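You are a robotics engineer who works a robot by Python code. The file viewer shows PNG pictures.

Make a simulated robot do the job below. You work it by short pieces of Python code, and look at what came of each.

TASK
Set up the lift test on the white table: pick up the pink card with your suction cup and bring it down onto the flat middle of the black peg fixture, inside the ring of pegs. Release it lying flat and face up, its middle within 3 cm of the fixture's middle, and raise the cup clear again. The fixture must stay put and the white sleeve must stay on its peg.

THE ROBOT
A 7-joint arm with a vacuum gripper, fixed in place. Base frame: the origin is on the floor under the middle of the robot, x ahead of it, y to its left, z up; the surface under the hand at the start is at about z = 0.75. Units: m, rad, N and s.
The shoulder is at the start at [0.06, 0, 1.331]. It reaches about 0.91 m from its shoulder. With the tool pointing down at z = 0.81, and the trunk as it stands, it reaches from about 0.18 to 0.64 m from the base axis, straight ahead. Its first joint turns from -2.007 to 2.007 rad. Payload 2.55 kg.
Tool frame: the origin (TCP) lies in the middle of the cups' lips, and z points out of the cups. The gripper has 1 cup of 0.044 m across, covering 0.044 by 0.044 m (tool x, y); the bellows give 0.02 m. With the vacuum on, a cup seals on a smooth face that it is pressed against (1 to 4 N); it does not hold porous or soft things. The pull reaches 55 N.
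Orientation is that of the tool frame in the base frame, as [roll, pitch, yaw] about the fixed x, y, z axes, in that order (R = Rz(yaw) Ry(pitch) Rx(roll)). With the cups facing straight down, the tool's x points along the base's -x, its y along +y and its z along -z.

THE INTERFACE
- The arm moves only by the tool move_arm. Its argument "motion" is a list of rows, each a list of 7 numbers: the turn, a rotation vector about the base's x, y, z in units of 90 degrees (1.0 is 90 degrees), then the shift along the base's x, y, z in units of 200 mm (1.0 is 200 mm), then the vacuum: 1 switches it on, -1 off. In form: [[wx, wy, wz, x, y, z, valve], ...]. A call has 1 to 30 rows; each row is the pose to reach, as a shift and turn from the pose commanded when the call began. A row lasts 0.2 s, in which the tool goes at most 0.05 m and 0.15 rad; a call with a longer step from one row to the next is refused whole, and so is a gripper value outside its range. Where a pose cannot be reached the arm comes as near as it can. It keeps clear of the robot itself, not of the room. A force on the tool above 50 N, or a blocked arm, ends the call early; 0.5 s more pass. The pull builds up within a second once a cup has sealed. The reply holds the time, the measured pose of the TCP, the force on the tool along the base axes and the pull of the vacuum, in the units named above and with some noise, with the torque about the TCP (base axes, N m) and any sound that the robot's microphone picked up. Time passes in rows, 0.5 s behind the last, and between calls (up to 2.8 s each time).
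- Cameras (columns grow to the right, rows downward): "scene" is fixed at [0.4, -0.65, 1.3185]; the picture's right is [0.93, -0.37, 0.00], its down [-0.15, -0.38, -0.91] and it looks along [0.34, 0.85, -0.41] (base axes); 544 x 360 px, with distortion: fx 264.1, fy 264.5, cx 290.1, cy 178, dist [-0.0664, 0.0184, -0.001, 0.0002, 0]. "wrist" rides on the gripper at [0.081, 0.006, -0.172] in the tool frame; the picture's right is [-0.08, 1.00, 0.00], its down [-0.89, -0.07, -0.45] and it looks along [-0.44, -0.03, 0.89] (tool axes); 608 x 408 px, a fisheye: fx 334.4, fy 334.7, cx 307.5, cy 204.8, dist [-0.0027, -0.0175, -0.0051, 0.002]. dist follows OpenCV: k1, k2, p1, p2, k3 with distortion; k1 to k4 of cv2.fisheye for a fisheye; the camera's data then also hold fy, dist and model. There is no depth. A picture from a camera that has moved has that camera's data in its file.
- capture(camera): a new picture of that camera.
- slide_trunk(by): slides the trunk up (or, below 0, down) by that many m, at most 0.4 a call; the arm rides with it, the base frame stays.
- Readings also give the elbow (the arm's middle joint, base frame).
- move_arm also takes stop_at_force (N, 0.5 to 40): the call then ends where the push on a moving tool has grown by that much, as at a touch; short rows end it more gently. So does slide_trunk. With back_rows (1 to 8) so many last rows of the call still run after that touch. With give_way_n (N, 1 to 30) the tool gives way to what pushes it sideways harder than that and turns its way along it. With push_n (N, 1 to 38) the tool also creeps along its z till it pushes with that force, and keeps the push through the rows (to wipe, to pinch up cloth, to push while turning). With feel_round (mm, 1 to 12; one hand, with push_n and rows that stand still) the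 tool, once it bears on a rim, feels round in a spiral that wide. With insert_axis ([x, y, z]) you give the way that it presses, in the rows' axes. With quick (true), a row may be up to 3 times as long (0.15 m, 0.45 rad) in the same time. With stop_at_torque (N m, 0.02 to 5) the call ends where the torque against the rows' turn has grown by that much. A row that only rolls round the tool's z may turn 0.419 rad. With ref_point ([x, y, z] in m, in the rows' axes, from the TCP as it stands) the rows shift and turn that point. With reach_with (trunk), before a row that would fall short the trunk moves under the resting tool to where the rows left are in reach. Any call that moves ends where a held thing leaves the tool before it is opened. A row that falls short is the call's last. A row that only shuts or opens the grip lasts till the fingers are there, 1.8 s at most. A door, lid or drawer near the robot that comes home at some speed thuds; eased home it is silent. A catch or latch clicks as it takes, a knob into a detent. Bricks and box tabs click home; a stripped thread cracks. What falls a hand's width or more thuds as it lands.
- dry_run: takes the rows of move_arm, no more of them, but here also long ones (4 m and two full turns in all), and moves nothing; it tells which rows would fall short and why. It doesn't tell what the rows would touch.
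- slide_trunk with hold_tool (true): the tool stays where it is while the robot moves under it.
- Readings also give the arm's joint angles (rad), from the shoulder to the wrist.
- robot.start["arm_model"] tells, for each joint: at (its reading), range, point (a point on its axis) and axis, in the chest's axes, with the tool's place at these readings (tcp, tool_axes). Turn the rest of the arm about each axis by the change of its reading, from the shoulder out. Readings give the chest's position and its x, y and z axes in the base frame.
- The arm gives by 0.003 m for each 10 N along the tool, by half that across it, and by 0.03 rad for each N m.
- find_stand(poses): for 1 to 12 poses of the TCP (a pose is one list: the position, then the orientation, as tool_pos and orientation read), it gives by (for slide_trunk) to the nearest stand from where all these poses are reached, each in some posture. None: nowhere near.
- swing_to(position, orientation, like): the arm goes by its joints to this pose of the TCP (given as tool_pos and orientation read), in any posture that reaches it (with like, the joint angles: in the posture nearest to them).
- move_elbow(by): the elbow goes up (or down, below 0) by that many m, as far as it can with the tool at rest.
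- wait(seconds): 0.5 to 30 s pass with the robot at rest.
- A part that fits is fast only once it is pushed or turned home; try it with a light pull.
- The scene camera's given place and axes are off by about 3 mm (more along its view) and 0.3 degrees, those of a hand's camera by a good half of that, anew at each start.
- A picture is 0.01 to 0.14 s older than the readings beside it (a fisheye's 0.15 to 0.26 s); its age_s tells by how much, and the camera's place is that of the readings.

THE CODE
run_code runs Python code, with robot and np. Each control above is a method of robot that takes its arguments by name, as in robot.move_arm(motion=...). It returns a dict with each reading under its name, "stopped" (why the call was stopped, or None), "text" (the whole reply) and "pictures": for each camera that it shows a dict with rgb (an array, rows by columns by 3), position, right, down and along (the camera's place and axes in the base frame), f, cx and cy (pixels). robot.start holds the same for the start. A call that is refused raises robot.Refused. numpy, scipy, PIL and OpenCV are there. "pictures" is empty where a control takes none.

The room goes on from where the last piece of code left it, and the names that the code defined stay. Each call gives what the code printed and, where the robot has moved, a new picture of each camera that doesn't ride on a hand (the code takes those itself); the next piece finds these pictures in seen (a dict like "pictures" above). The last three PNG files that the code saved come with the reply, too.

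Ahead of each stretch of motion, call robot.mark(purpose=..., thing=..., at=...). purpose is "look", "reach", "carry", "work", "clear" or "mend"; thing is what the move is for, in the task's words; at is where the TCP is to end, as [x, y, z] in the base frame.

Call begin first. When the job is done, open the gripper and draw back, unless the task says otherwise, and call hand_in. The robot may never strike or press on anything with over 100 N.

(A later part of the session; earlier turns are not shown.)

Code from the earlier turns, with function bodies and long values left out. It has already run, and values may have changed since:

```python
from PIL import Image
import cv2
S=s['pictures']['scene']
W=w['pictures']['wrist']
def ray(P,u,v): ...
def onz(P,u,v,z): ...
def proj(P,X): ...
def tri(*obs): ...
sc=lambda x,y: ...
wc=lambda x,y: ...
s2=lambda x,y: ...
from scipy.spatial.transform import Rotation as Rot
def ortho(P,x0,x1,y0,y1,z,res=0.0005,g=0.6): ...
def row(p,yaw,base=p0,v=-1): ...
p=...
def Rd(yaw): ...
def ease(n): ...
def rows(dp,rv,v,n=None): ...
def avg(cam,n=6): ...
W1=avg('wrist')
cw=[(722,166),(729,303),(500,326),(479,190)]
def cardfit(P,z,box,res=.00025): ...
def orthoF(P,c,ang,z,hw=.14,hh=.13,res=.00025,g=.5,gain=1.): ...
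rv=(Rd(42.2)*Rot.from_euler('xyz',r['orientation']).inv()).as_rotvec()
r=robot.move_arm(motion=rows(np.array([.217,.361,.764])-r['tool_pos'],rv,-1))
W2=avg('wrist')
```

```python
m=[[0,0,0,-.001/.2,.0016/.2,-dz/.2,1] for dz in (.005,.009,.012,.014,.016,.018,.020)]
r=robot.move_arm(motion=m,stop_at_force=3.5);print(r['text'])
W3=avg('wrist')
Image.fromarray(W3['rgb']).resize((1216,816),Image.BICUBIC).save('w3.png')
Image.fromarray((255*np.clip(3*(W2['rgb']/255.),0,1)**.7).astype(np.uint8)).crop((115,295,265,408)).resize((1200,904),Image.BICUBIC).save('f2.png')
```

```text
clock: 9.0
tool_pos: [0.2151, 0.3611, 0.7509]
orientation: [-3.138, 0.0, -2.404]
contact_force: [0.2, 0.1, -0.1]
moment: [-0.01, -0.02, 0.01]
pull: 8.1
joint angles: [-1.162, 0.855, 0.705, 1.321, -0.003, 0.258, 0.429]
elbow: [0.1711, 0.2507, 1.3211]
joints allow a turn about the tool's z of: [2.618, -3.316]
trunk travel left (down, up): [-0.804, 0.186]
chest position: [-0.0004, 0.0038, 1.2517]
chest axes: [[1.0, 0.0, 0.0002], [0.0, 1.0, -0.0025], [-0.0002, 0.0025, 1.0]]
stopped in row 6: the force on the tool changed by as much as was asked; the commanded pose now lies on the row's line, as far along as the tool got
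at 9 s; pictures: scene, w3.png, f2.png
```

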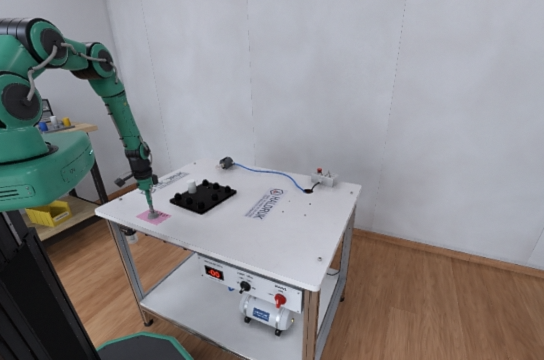

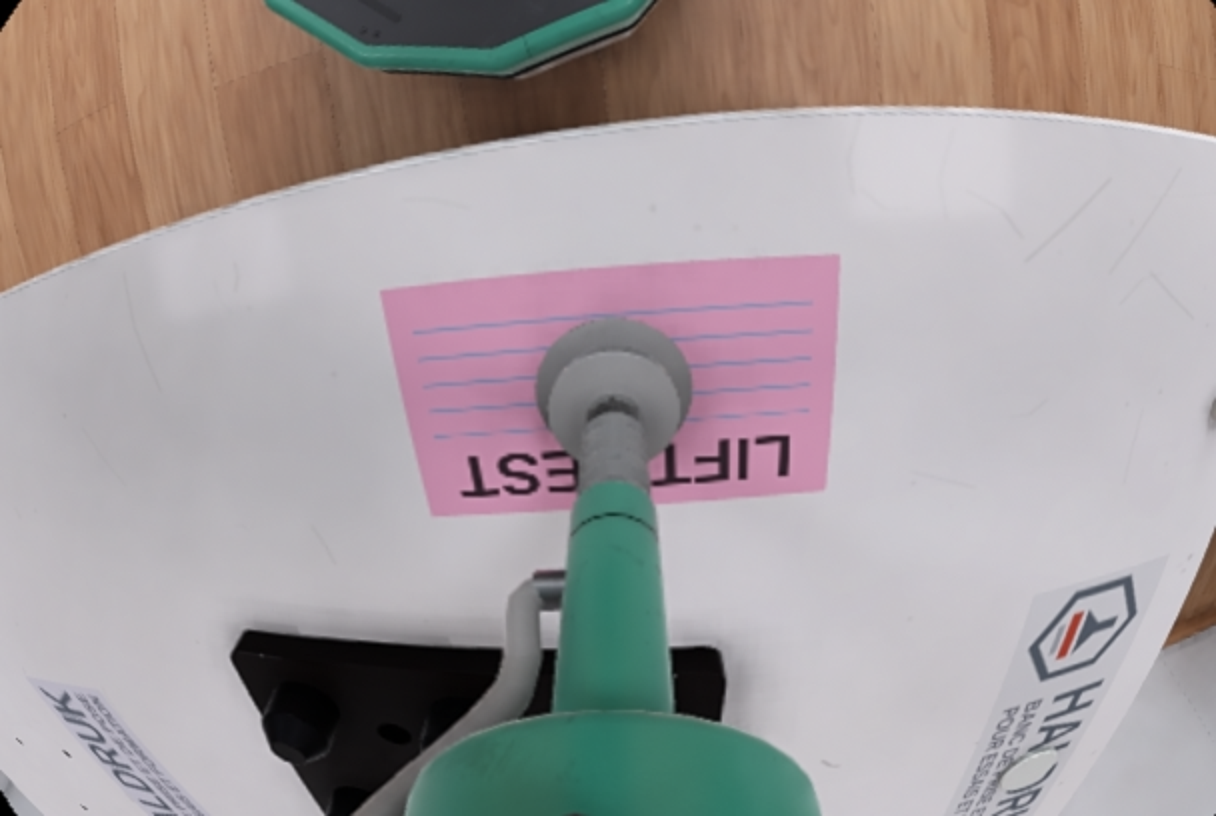

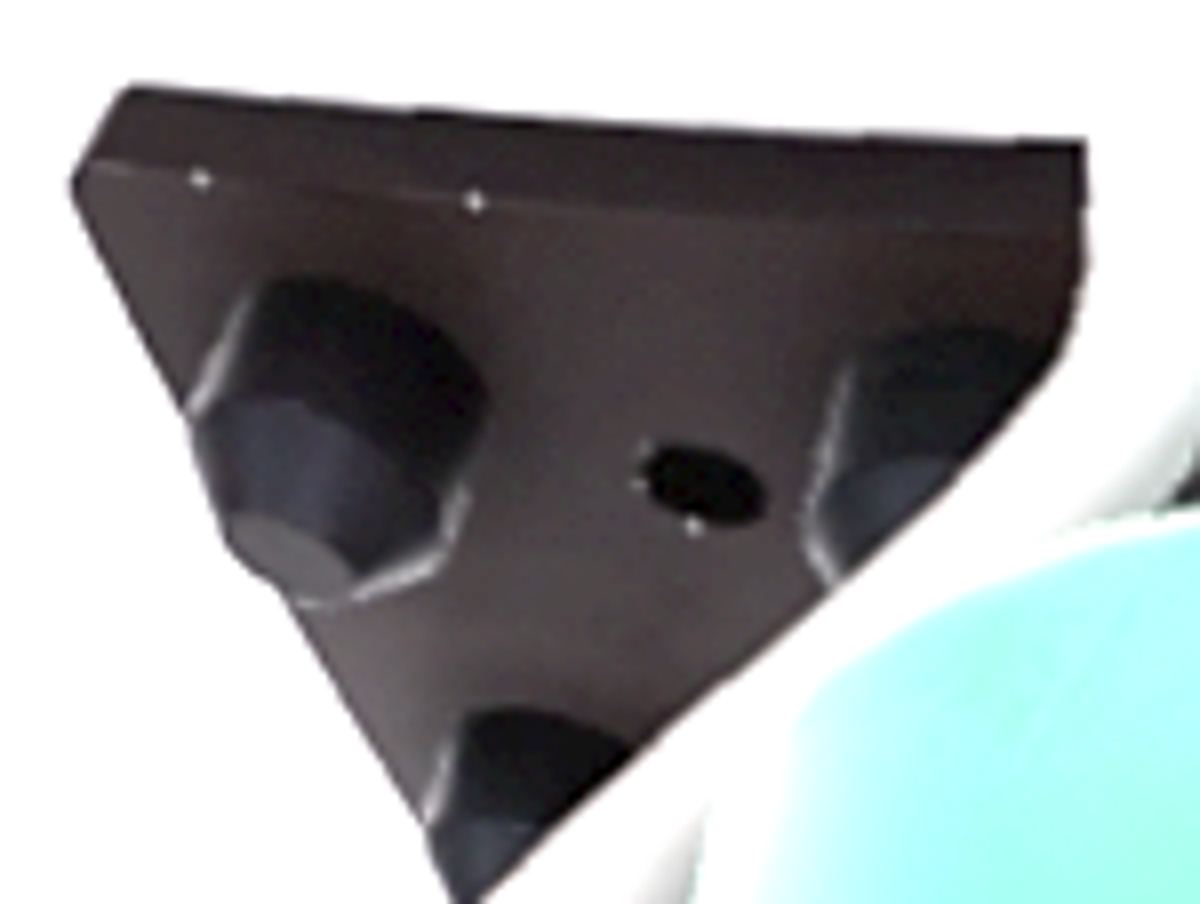

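```python
st=tri((S,*s2(797,195)),(W,*wc(1205,113)));print('sleeve top',st)
print(cardfit(W3,.751,(.1,.35,.25,.5)))
assert st[0][2]<.83
def ss(t,a,b): return (1-np.cos(np.pi*np.clip((t-a)/(b-a),0,1)))/2
p=np.array(r['tool_pos']);N=21;m=[]
for t in np.arange(1,N+1)/N:
    xy=(np.array([.421,.446])-p[:2])*ss(t,.2,.95)
    z=(.875-p[2])*ss(t,0,.42)-.03*ss(t,.7,1)
    m.append([0,0,86.8/90*ss(t,.08,.92),xy[0]/.2,xy[1]/.2,z/.2,1])
d=robot.dry_run(motion=m)['text'];print(d)
assert 'every row' in d
robot.mark(purpose='carry',thing='pink card',at=[.421,.446,.764])
r=robot.move_arm(motion=m);print(r['text'])
W4=avg('wrist');r4=r
Image.fromarray((255*(W4['rgb']/255.)**.55).astype(np.uint8)).resize((1216,816),Image.BICUBIC).save('w4.png')
Image.fromarray(orthoF(W4,(.42,.445),39,.763,gain=2.5,g=.7)).save('f4.png')
```

```text
sleeve top (array([0.3774, 0.4852, 0.8317]), [np.float64(0.0014211024666887654), np.float64(0.0014211024666888421)])
[216.1367 362.2349 127.2484  76.0227 132.329 ]
Traceback (most recent call last):
  File "code10", line 4, in <module>
    assert st[0][2]<.83
           ^^^^^^^^^^^^
AssertionError
at 9 s; pictures: none, as the robot has not moved
```

```python
def ss(t,a,b): return (1-np.cos(np.pi*np.clip((t-a)/(b-a),0,1)))/2
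p=np.array(r['tool_pos']);N=21;m=[]
for t in np.arange(1,N+1)/N:
    xy=(np.array([.422,.445])-p[:2])*ss(t,.2,.92)
    z=(.885-p[2])*ss(t,0,.42)-.035*ss(t,.7,1)
    m.append([0,0,86.8/90*ss(t,.08,.92),xy[0]/.2,xy[1]/.2,z/.2,1])
d=robot.dry_run(motion=m)['text'];print(d)
assert 'every row' in d
robot.mark(purpose='carry',thing='pink card',at=[.422,.445,.764])
r=robot.move_arm(motion=m);print(r['text'])
W4=avg('wrist');r4=r
Image.fromarray((255*(W4['rgb']/255.)**.55).astype(np.uint8)).resize((1216,816),Image.BICUBIC).save('w4.png')
Image.fromarray(orthoF(W4,(.42,.445),39,.763,gain=2.5,g=.7)).save('f4.png')
```

```text
every row is in reach
clock: 14.1
tool_pos: [0.4225, 0.4446, 0.8489]
orientation: [-3.141, 0.002, -0.891]
contact_force: [0.3, 0.4, -1.0]
moment: [-0.02, 0.03, 0.03]
pull: 8.4
joint angles: [-0.885, 1.168, 0.29, 0.799, 0.003, 0.883, -1.368]
elbow: [0.2529, 0.2342, 1.2992]
joints allow a turn about the tool's z of: [4.363, -1.571]
trunk travel left (down, up): [-0.804, 0.186]
chest position: [0.0006, 0.0033, 1.2518]
chest axes: [[1.0, 0.0, -0.0004], [0.0, 1.0, -0.0025], [0.0004, 0.0025, 1.0]]
at 14 s; pictures: scene, w4.png, f4.png
```

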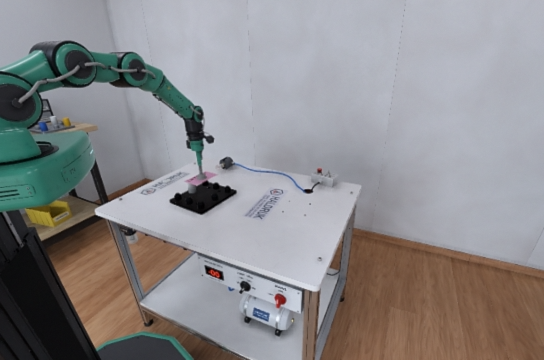

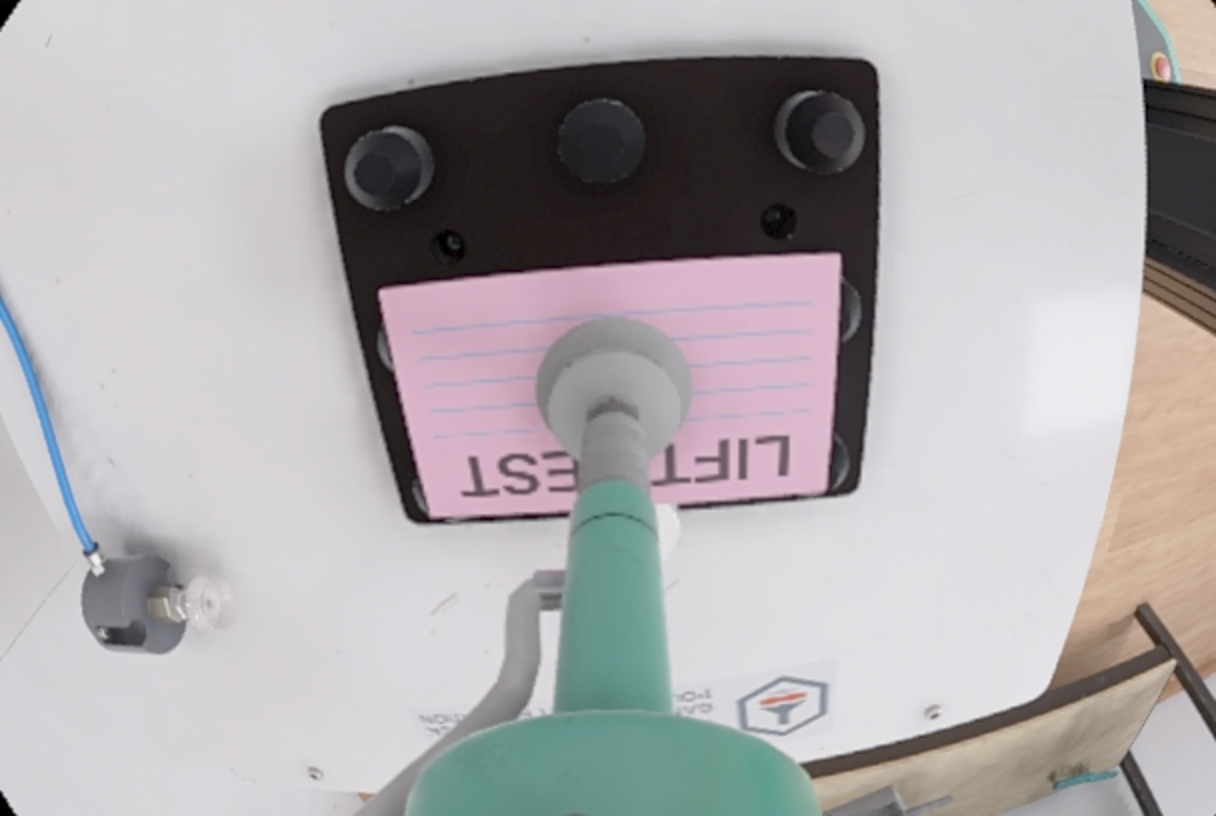

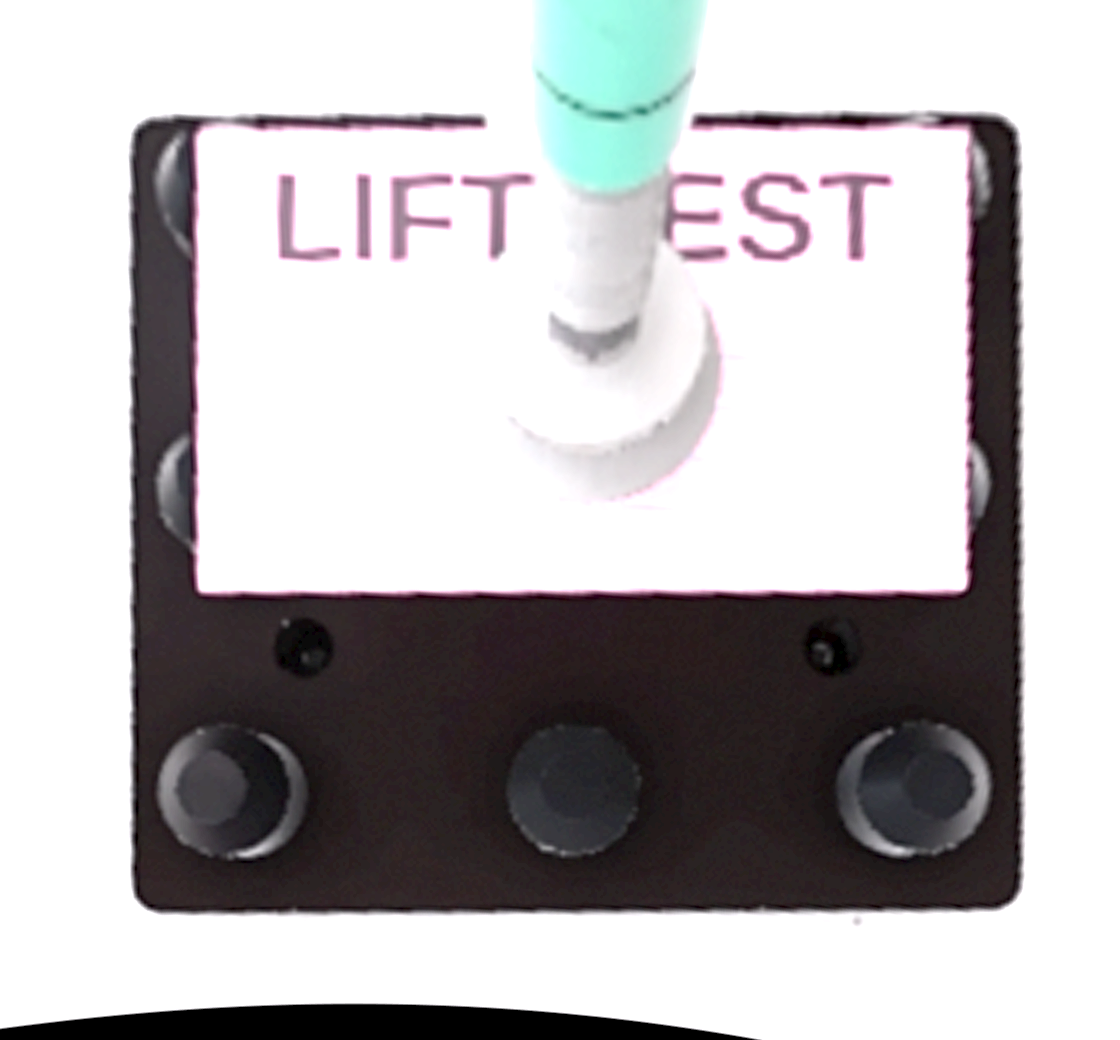

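```python
t=np.radians(39);U=np.array([np.cos(t),np.sin(t)]);V=np.array([-U[1],U[0]]);c0=np.array([.42,.445])
uv=lambda p:np.array([(np.array(p)[:2]-c0)@U,(np.array(p)[:2]-c0)@V])*1000
cf=cardfit(W4,W4['position'][2]-.1725,(.3,.55,.32,.57));print(cf,'card',uv(cf[:2]/1000),'tcp',uv(r['tool_pos']),'cam',uv(W4['position']),W4['position'])
o=orthoF(W4,c0,39,.763,g=1).astype(float).mean(2)
prof=o[783:797].mean(0)
for a,b in ((125,175),(280,325),(495,520),(630,655),(820,860),(975,1030)): print(a,prof[a:b:2].round().astype(int))
print('edges',[(x,np.argmax(o[860:,x]>100)+860) for x in (200,400,600,800,950)],[(y,np.argmax(o[y,100:]<100)+100,np.argmax(o[y,1000:]>100)+1000) for y in (200,400,600,850)])
Image.fromarray(orthoF(W4,c0-.068*V,39,.763,hw=.12,hh=.04,res=.00015,gain=3.5,g=.8)).save('f4.png')
```

```text
[422.5903 445.6195 127.8589  76.7453  39.0778] card [ 2.4029 -1.1487] tcp [ 1.6911 -1.8842] cam [ -3.7253 -82.9388] [0.4693 0.3782 1.0223]
125 [159 136  99  64  30  13   3   5   6   7   7   7   6   5   5   9  17  27
  37  43  46  45  45  43  38]
280 [ 3  3  3  3  6 11 17 19 17 16 14 13 11  9  5  3  3  3  3  4  4  4  4]
495 [ 5  5  5  4  4  5  8 10 11 11 11 11 11]
630 [6 6 6 7 6 5 3 3 3 3 4 3 3]
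820 [ 3  3  3  3  3  3  3  5  7 10 13 14 14 15 16 17 18 18 16 13]
975 [ 35  46  53  55  54  52  40  24  12   6   3   5   5   5   5   5   5   6
   6   5   3   5  15  35  64  97 121 125]
edges [(200, np.int64(916)), (400, np.int64(915)), (600, np.int64(916)), (800, np.int64(915)), (950, np.int64(913))] [(200, np.int64(128), np.int64(1023)), (400, np.int64(130), np.int64(1024)), (600, np.int64(129), np.int64(1024)), (850, np.int64(131), np.int64(1025))]
at 14 s; pictures: f4.png
```

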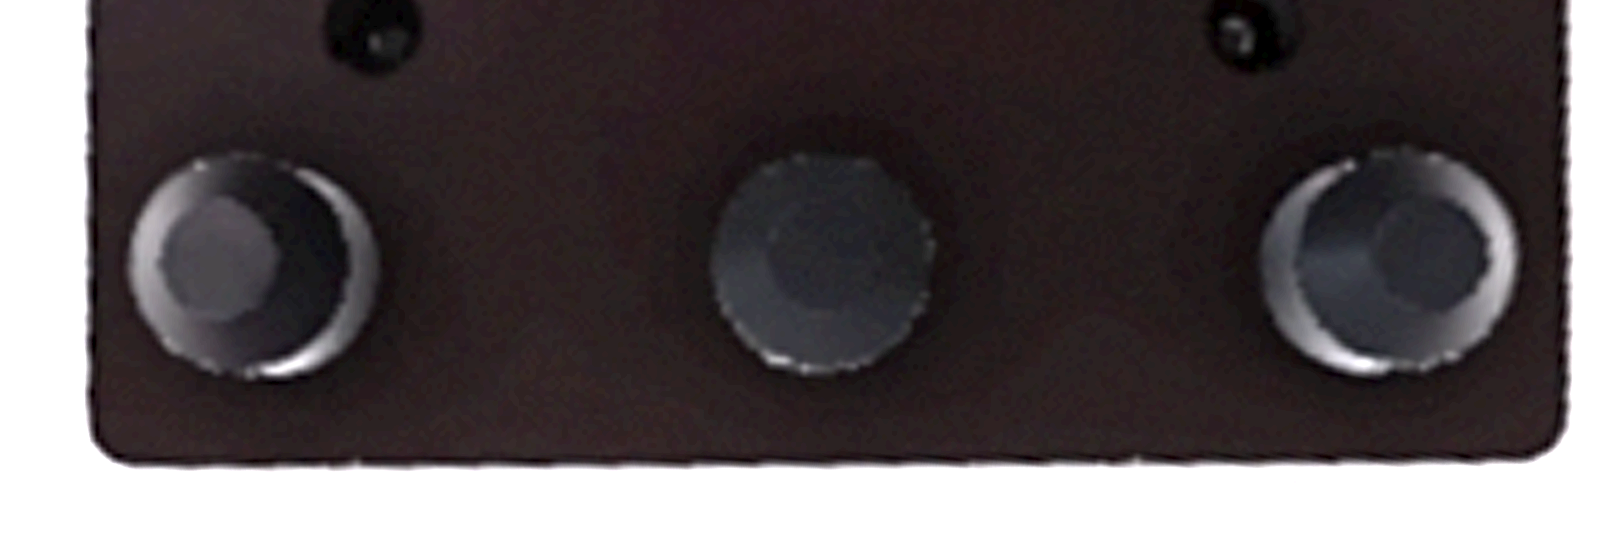

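```python
d=(.0006*U+.0015*V)
r=robot.move_arm(motion=rows([d[0],d[1],.797-r['tool_pos'][2]],[0,0,0],1,n=4));print(r['text'])
W5=avg('wrist');r5=r
cf=cardfit(W5,W5['position'][2]-.1725,(.3,.55,.32,.57));print(cf,'card',uv(cf[:2]/1000),'tcp',uv(r['tool_pos']),'cam',uv(W5['position']),W5['position'])
Image.fromarray(orthoF(W5,c0,39,.763,gain=2.5,g=.7)).save('f5.png')
Image.fromarray(orthoF(W5,c0-.068*V,39,.763,hw=.12,hh=.04,res=.00015,gain=3.5,g=.8)).save('f5b.png')
```

```text
clock: 15.4
tool_pos: [0.4231, 0.4457, 0.7969]
orientation: [3.139, 0.0, -0.89]
contact_force: [1.1, -0.7, -0.1]
moment: [0.02, -0.01, 0.02]
pull: 8.0
joint angles: [-0.887, 1.346, 0.248, 0.677, 0.003, 0.871, -1.367]
elbow: [0.2565, 0.2382, 1.2463]
joints allow a turn about the tool's z of: [4.363, -1.571]
trunk travel left (down, up): [-0.804, 0.186]
chest position: [0.0006, 0.0033, 1.2518]
chest axes: [[1.0, 0.0, -0.0004], [0.0, 1.0, -0.0026], [0.0004, 0.0026, 1.0]]
[422.2457 447.3714 127.7879  76.6903  38.8612] card [3.2376 0.4297] tcp [ 2.8497 -1.4069] cam [ -2.0743 -81.0589] [0.4694 0.3807 0.9684]
at 15 s; pictures: scene, f5.png, f5b.png
```

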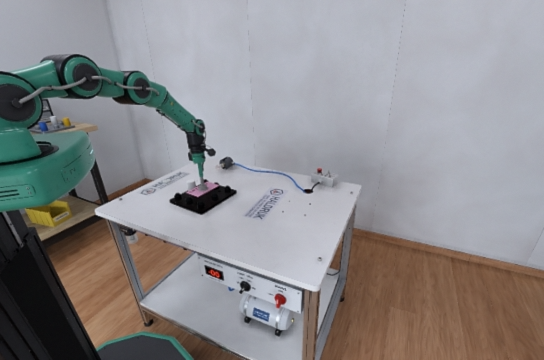

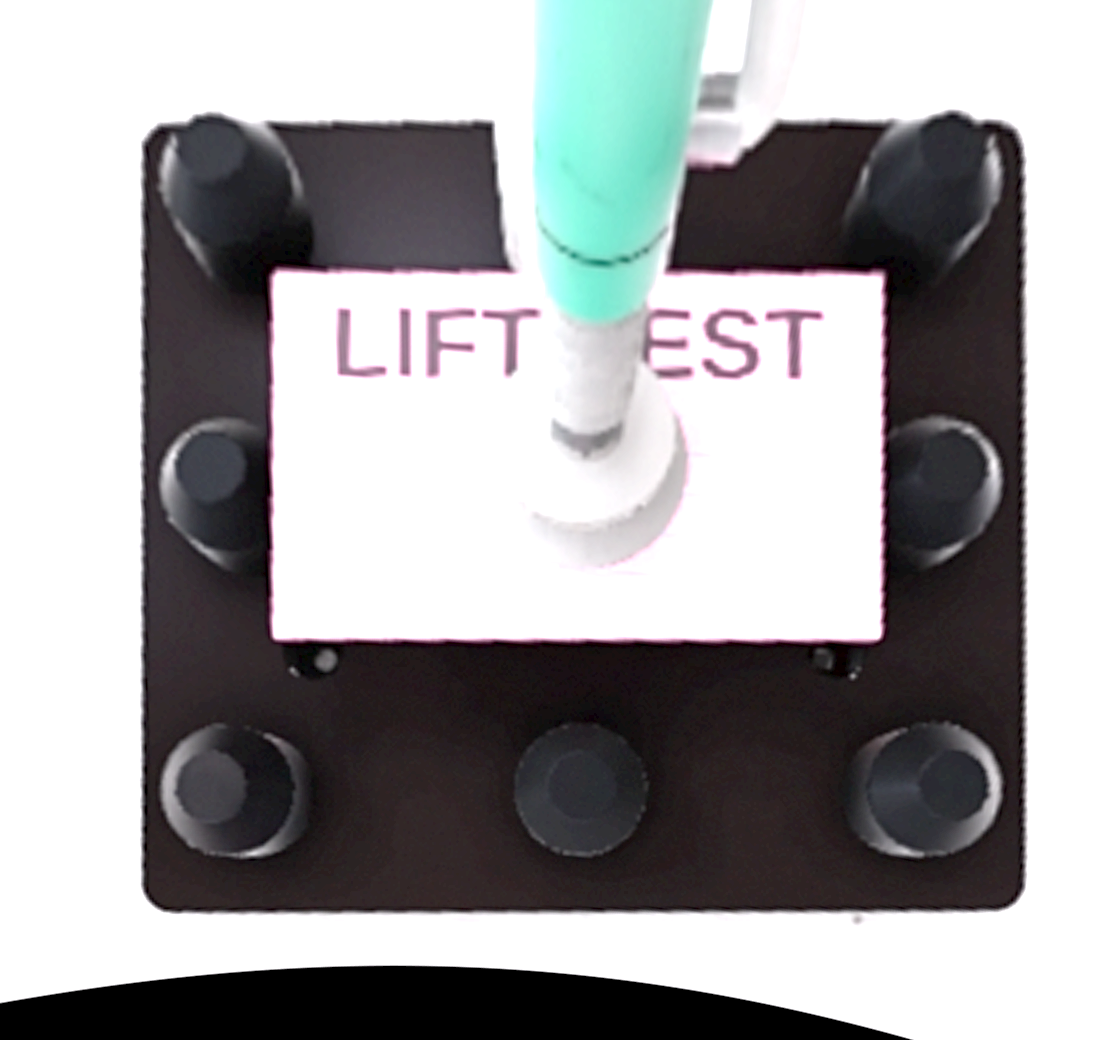

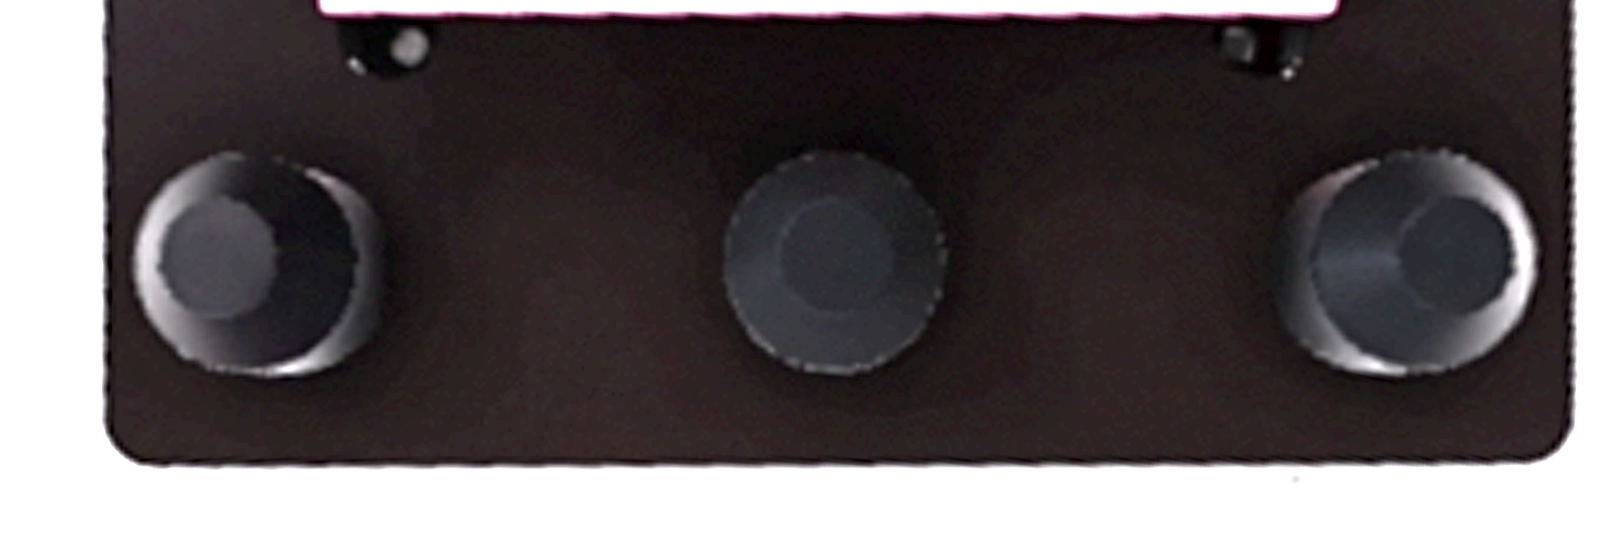

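```python
d=(.0018*U+.0005*V)
r=robot.move_arm(motion=[[0,0,0,d[0]/.2,d[1]/.2,-dz/.2,1] for dz in (.006,.011,.014)]);print(r['text'])
W6=avg('wrist');r6=r
cf=cardfit(W6,W6['position'][2]-.1725,(.3,.55,.32,.57));print(cf,'card',uv(cf[:2]/1000),'tcp',uv(r['tool_pos']),'cam',uv(W6['position']),W6['position'])
Image.fromarray(orthoF(W6,c0,39,.763,gain=2.5,g=.7)).save('f5.png')
Image.fromarray(orthoF(W6,c0-.068*V,39,.763,hw=.12,hh=.04,res=.00015,gain=3.5,g=.8)).save('f5b.png')
print(robot.dry_run(motion=[[0,0,0,0,0,-dz/.2,1] for dz in (.01,.02,.025,.03)])['text'])
```

```text
clock: 16.3
tool_pos: [0.4249, 0.4487, 0.7825]
orientation: [3.139, 0.0, -0.89]
contact_force: [0.7, 0.1, -0.4]
moment: [0.02, 0.0, -0.03]
pull: 7.7
joint angles: [-0.887, 1.415, 0.22, 0.625, 0.003, 0.883, -1.367]
elbow: [0.2556, 0.2386, 1.2311]
joints allow a turn about the tool's z of: [4.363, -1.571]
trunk travel left (down, up): [-0.804, 0.186]
chest position: [0.0007, 0.0033, 1.2518]
chest axes: [[1.0, 0.0, -0.0005], [0.0, 1.0, -0.0026], [0.0005, 0.0026, 1.0]]
[423.8321 448.7904 127.7546  76.6252  38.9143] card [5.3635 0.5341] tcp [ 6.1365 -0.2082] cam [ -0.3236 -80.8038] [0.4706 0.382  0.9554]
every row is in reach
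at 16 s; pictures: scene, f5.png, f5b.png
```

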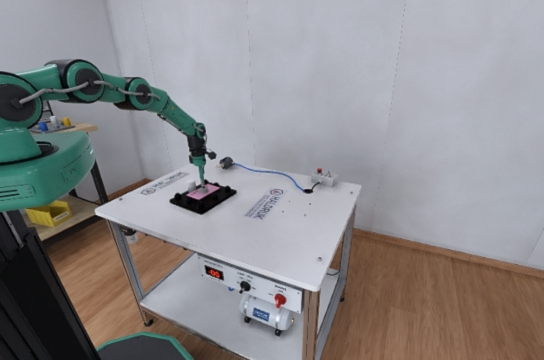

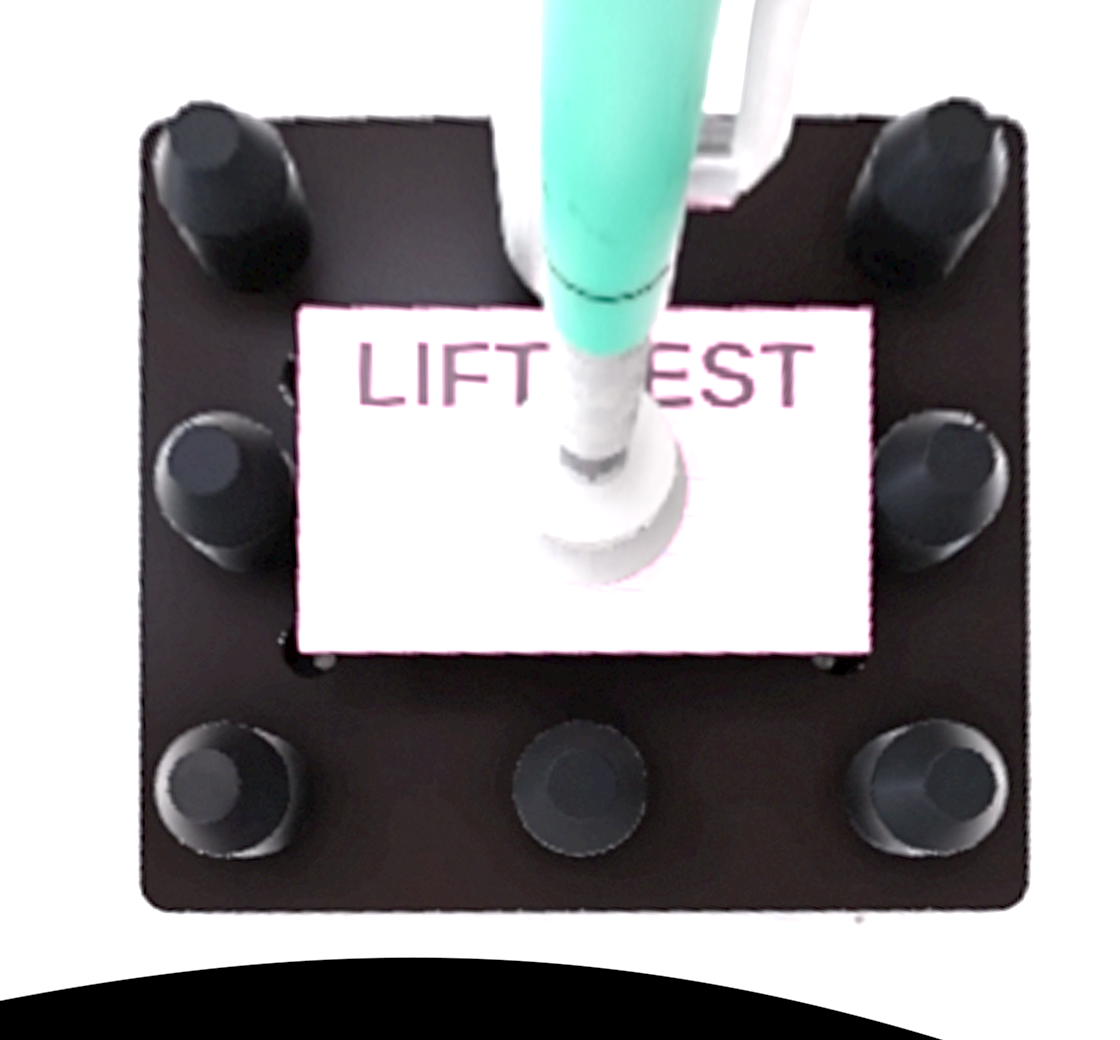

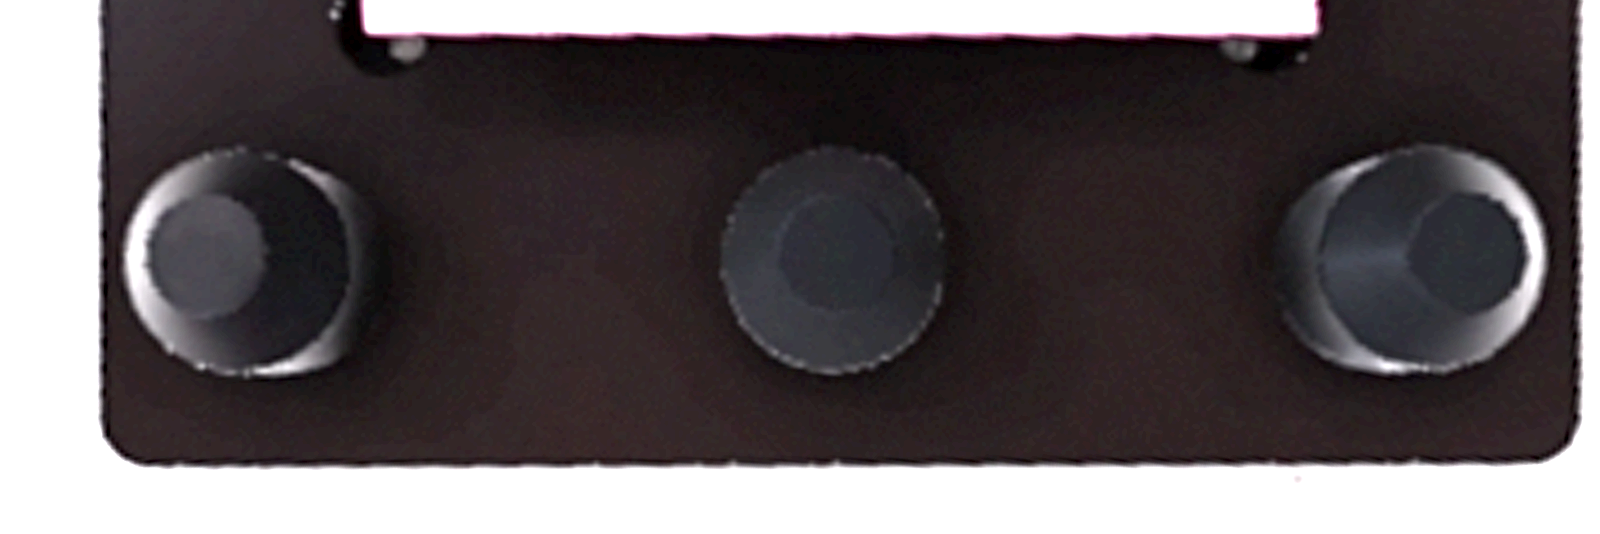

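```python
d=(-.0003*U)
r=robot.move_arm(motion=[[0,0,0,d[0]/.2,d[1]/.2,-dz/.2,1] for dz in (.004,.008,.012,.015,.017,.019,.021,.023,.025)],stop_at_force=3);print(r['text'])
W7=avg('wrist');r7=r
cf=cardfit(W7,W7['position'][2]-.1725,(.3,.55,.32,.57));print(cf,'card',uv(cf[:2]/1000),'tcp',uv(r['tool_pos']),'cam',uv(W7['position']),W7['position'])
Image.fromarray(orthoF(W7,c0,39,.763,gain=1.5,g=.55)).save('f7.png')
```

```text
clock: 18.4
tool_pos: [0.4234, 0.4494, 0.7646]
orientation: [3.139, 0.0, -0.89]
contact_force: [-0.1, -0.9, 0.5]
moment: [0.03, 0.02, -0.02]
pull: 8.3
joint angles: [-0.887, 1.499, 0.187, 0.565, 0.002, 0.89, -1.367]
elbow: [0.253, 0.2398, 1.2114]
joints allow a turn about the tool's z of: [4.363, -1.571]
trunk travel left (down, up): [-0.804, 0.186]
chest position: [0.0005, 0.0032, 1.2518]
chest axes: [[1.0, 0.0, -0.0004], [0.0, 1.0, -0.0025], [0.0004, 0.0025, 1.0]]
stopped in row 8: the force on the tool changed by as much as was asked; the commanded pose now lies on the row's line, as far along as the tool got
[424.1611 450.3336 127.7322  76.684   38.9668] card [6.5903 1.5263] tcp [5.4113 1.2798] cam [  1.0237 -80.0934] [0.4712 0.3834 0.9362]
at 18 s; pictures: scene, f7.png
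```

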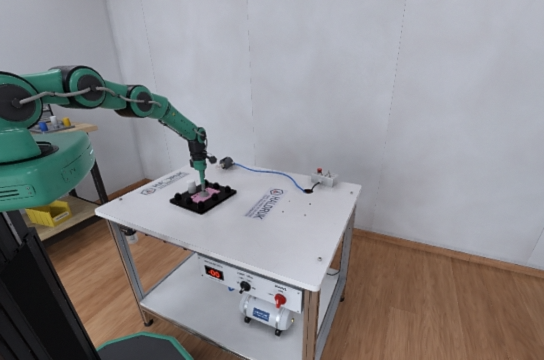

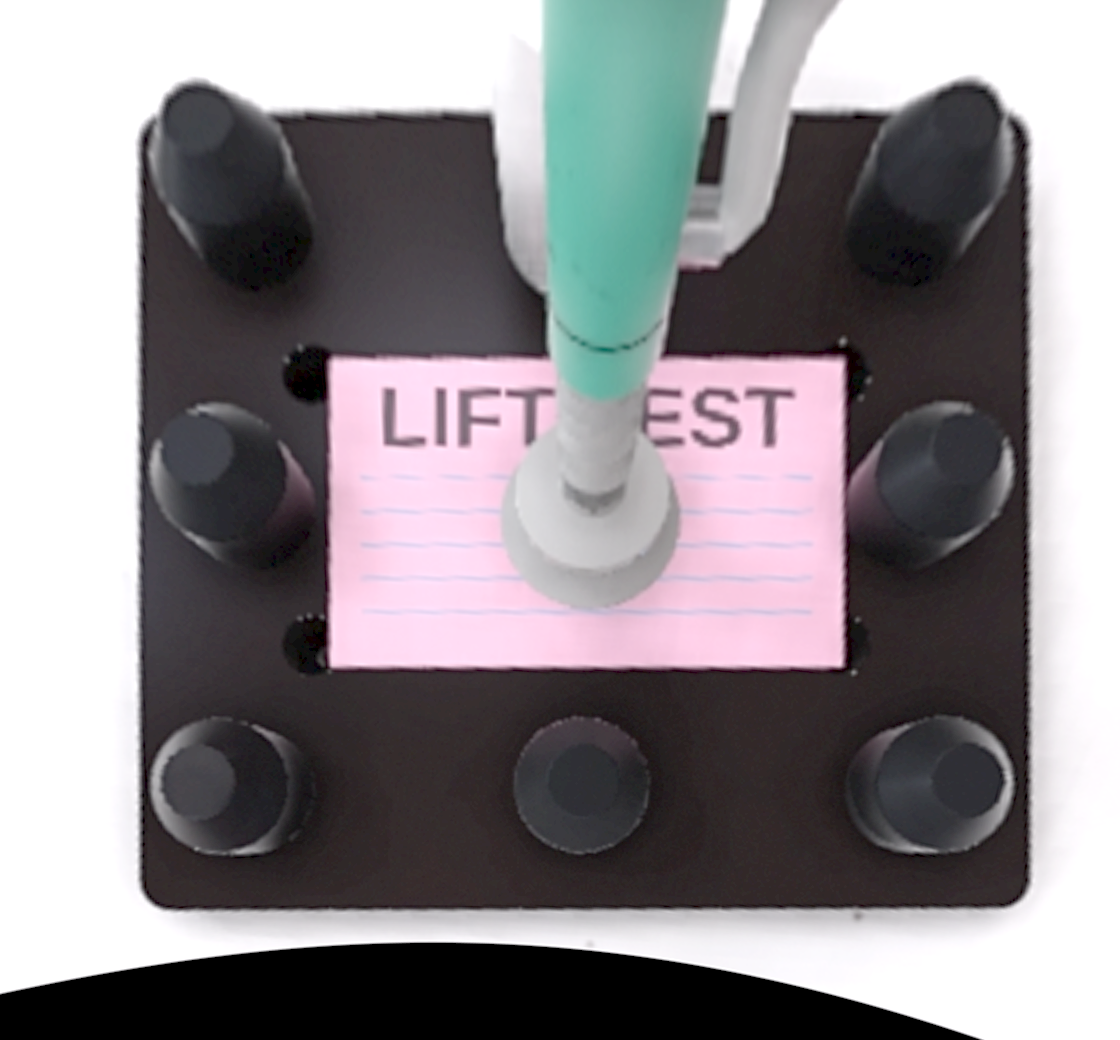

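```python
robot.mark(purpose='clear',thing='pink card',at=[.424,.449,.925])
m=[[0,0,0,0,0,0,-1]]*4+rows([0,0,.16],[0,0,0],-1,n=8)
d=robot.dry_run(motion=m)['text'];print(d);assert 'every row' in d
r=robot.move_arm(motion=m);print(r['text'])
W8=avg('wrist');S8=avg('scene')
cf=cardfit(W8,.7645,(.3,.55,.32,.57));print(cf,'card',uv(cf[:2]/1000))
Image.fromarray(orthoF(W8,c0,39,.763,gain=1.2,g=.55)).save('f8.png')
Image.fromarray((255*(S8['rgb']/255)**.6).astype(np.uint8)).crop((125,165,245,235)).resize((1440,840),Image.BICUBIC).save('s8.png')
```

```text
every row is in reach
clock: 21.6
tool_pos: [0.4235, 0.4499, 0.9251]
orientation: [3.139, 0.0, -0.89]
contact_force: [-0.7, -0.1, 0.2]
moment: [0.0, 0.01, -0.04]
pull: 0.1
joint angles: [-0.887, 1.014, 0.253, 0.901, 0.002, 0.974, -1.365]
elbow: [0.2428, 0.2288, 1.3485]
joints allow a turn about the tool's z of: [4.363, -1.571]
trunk travel left (down, up): [-0.804, 0.186]
chest position: [0.0006, 0.0037, 1.2522]
chest axes: [[1.0, 0.0, -0.0009], [0.0, 1.0, -0.003], [0.0009, 0.003, 1.0]]
[423.9512 448.5556 127.7499  77.0026  38.9184] card [5.3082 0.2767]
at 22 s; pictures: scene, f8.png, s8.png
```

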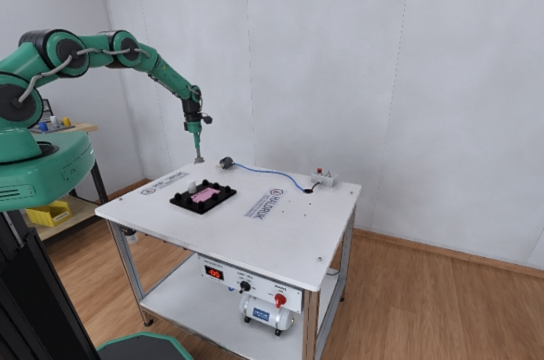

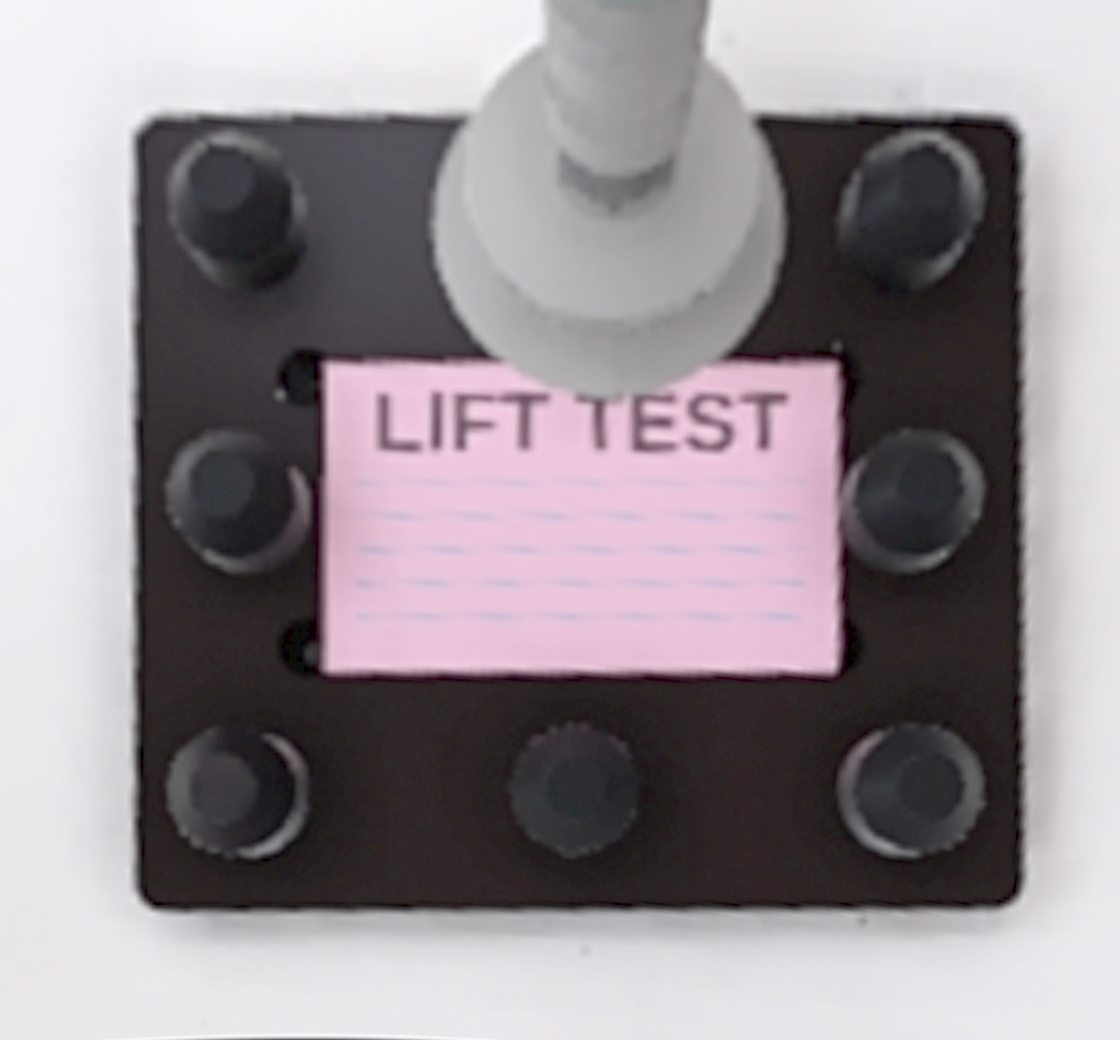

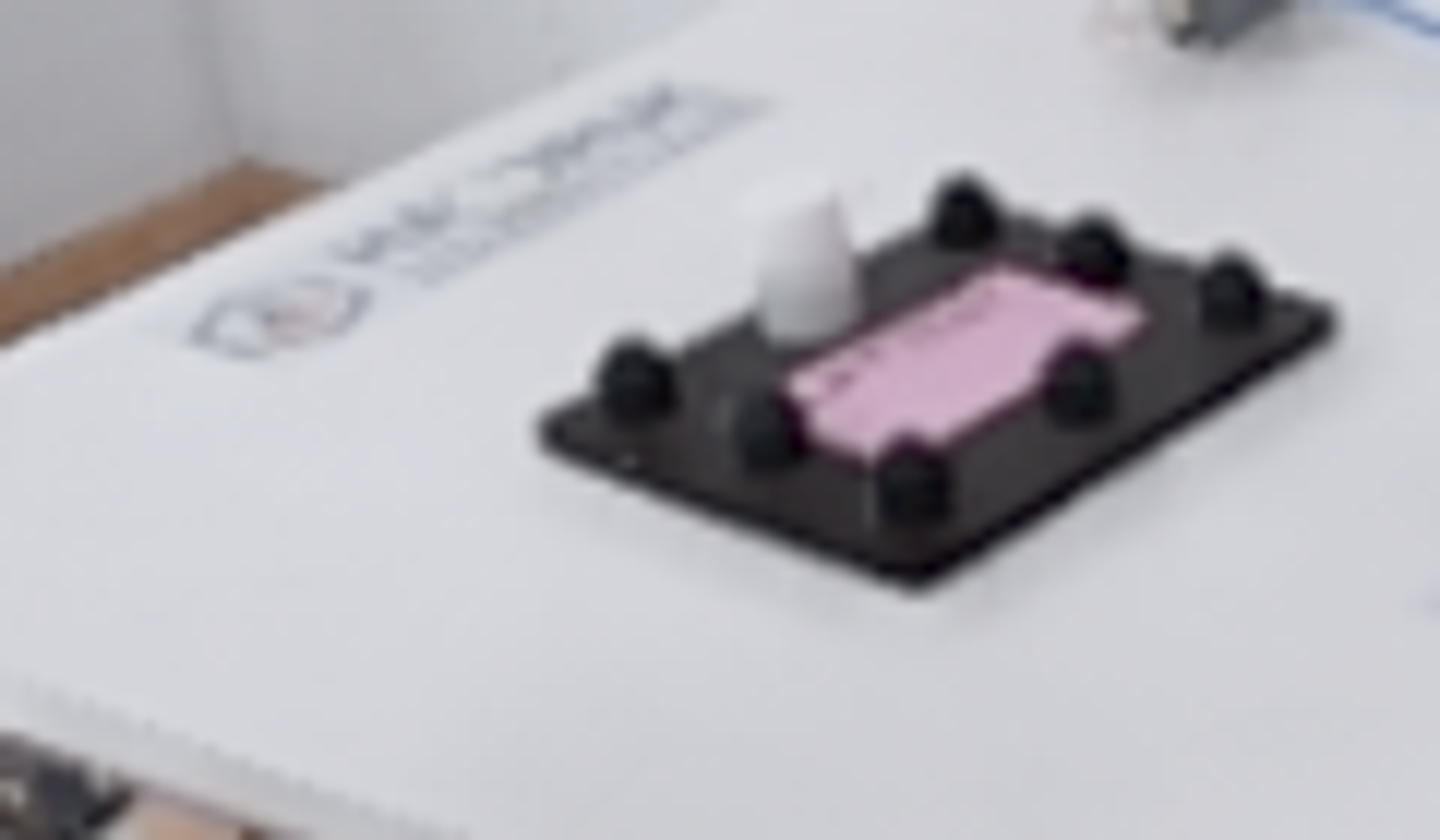

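Request:
hand_in()

```text
Handed in.
```

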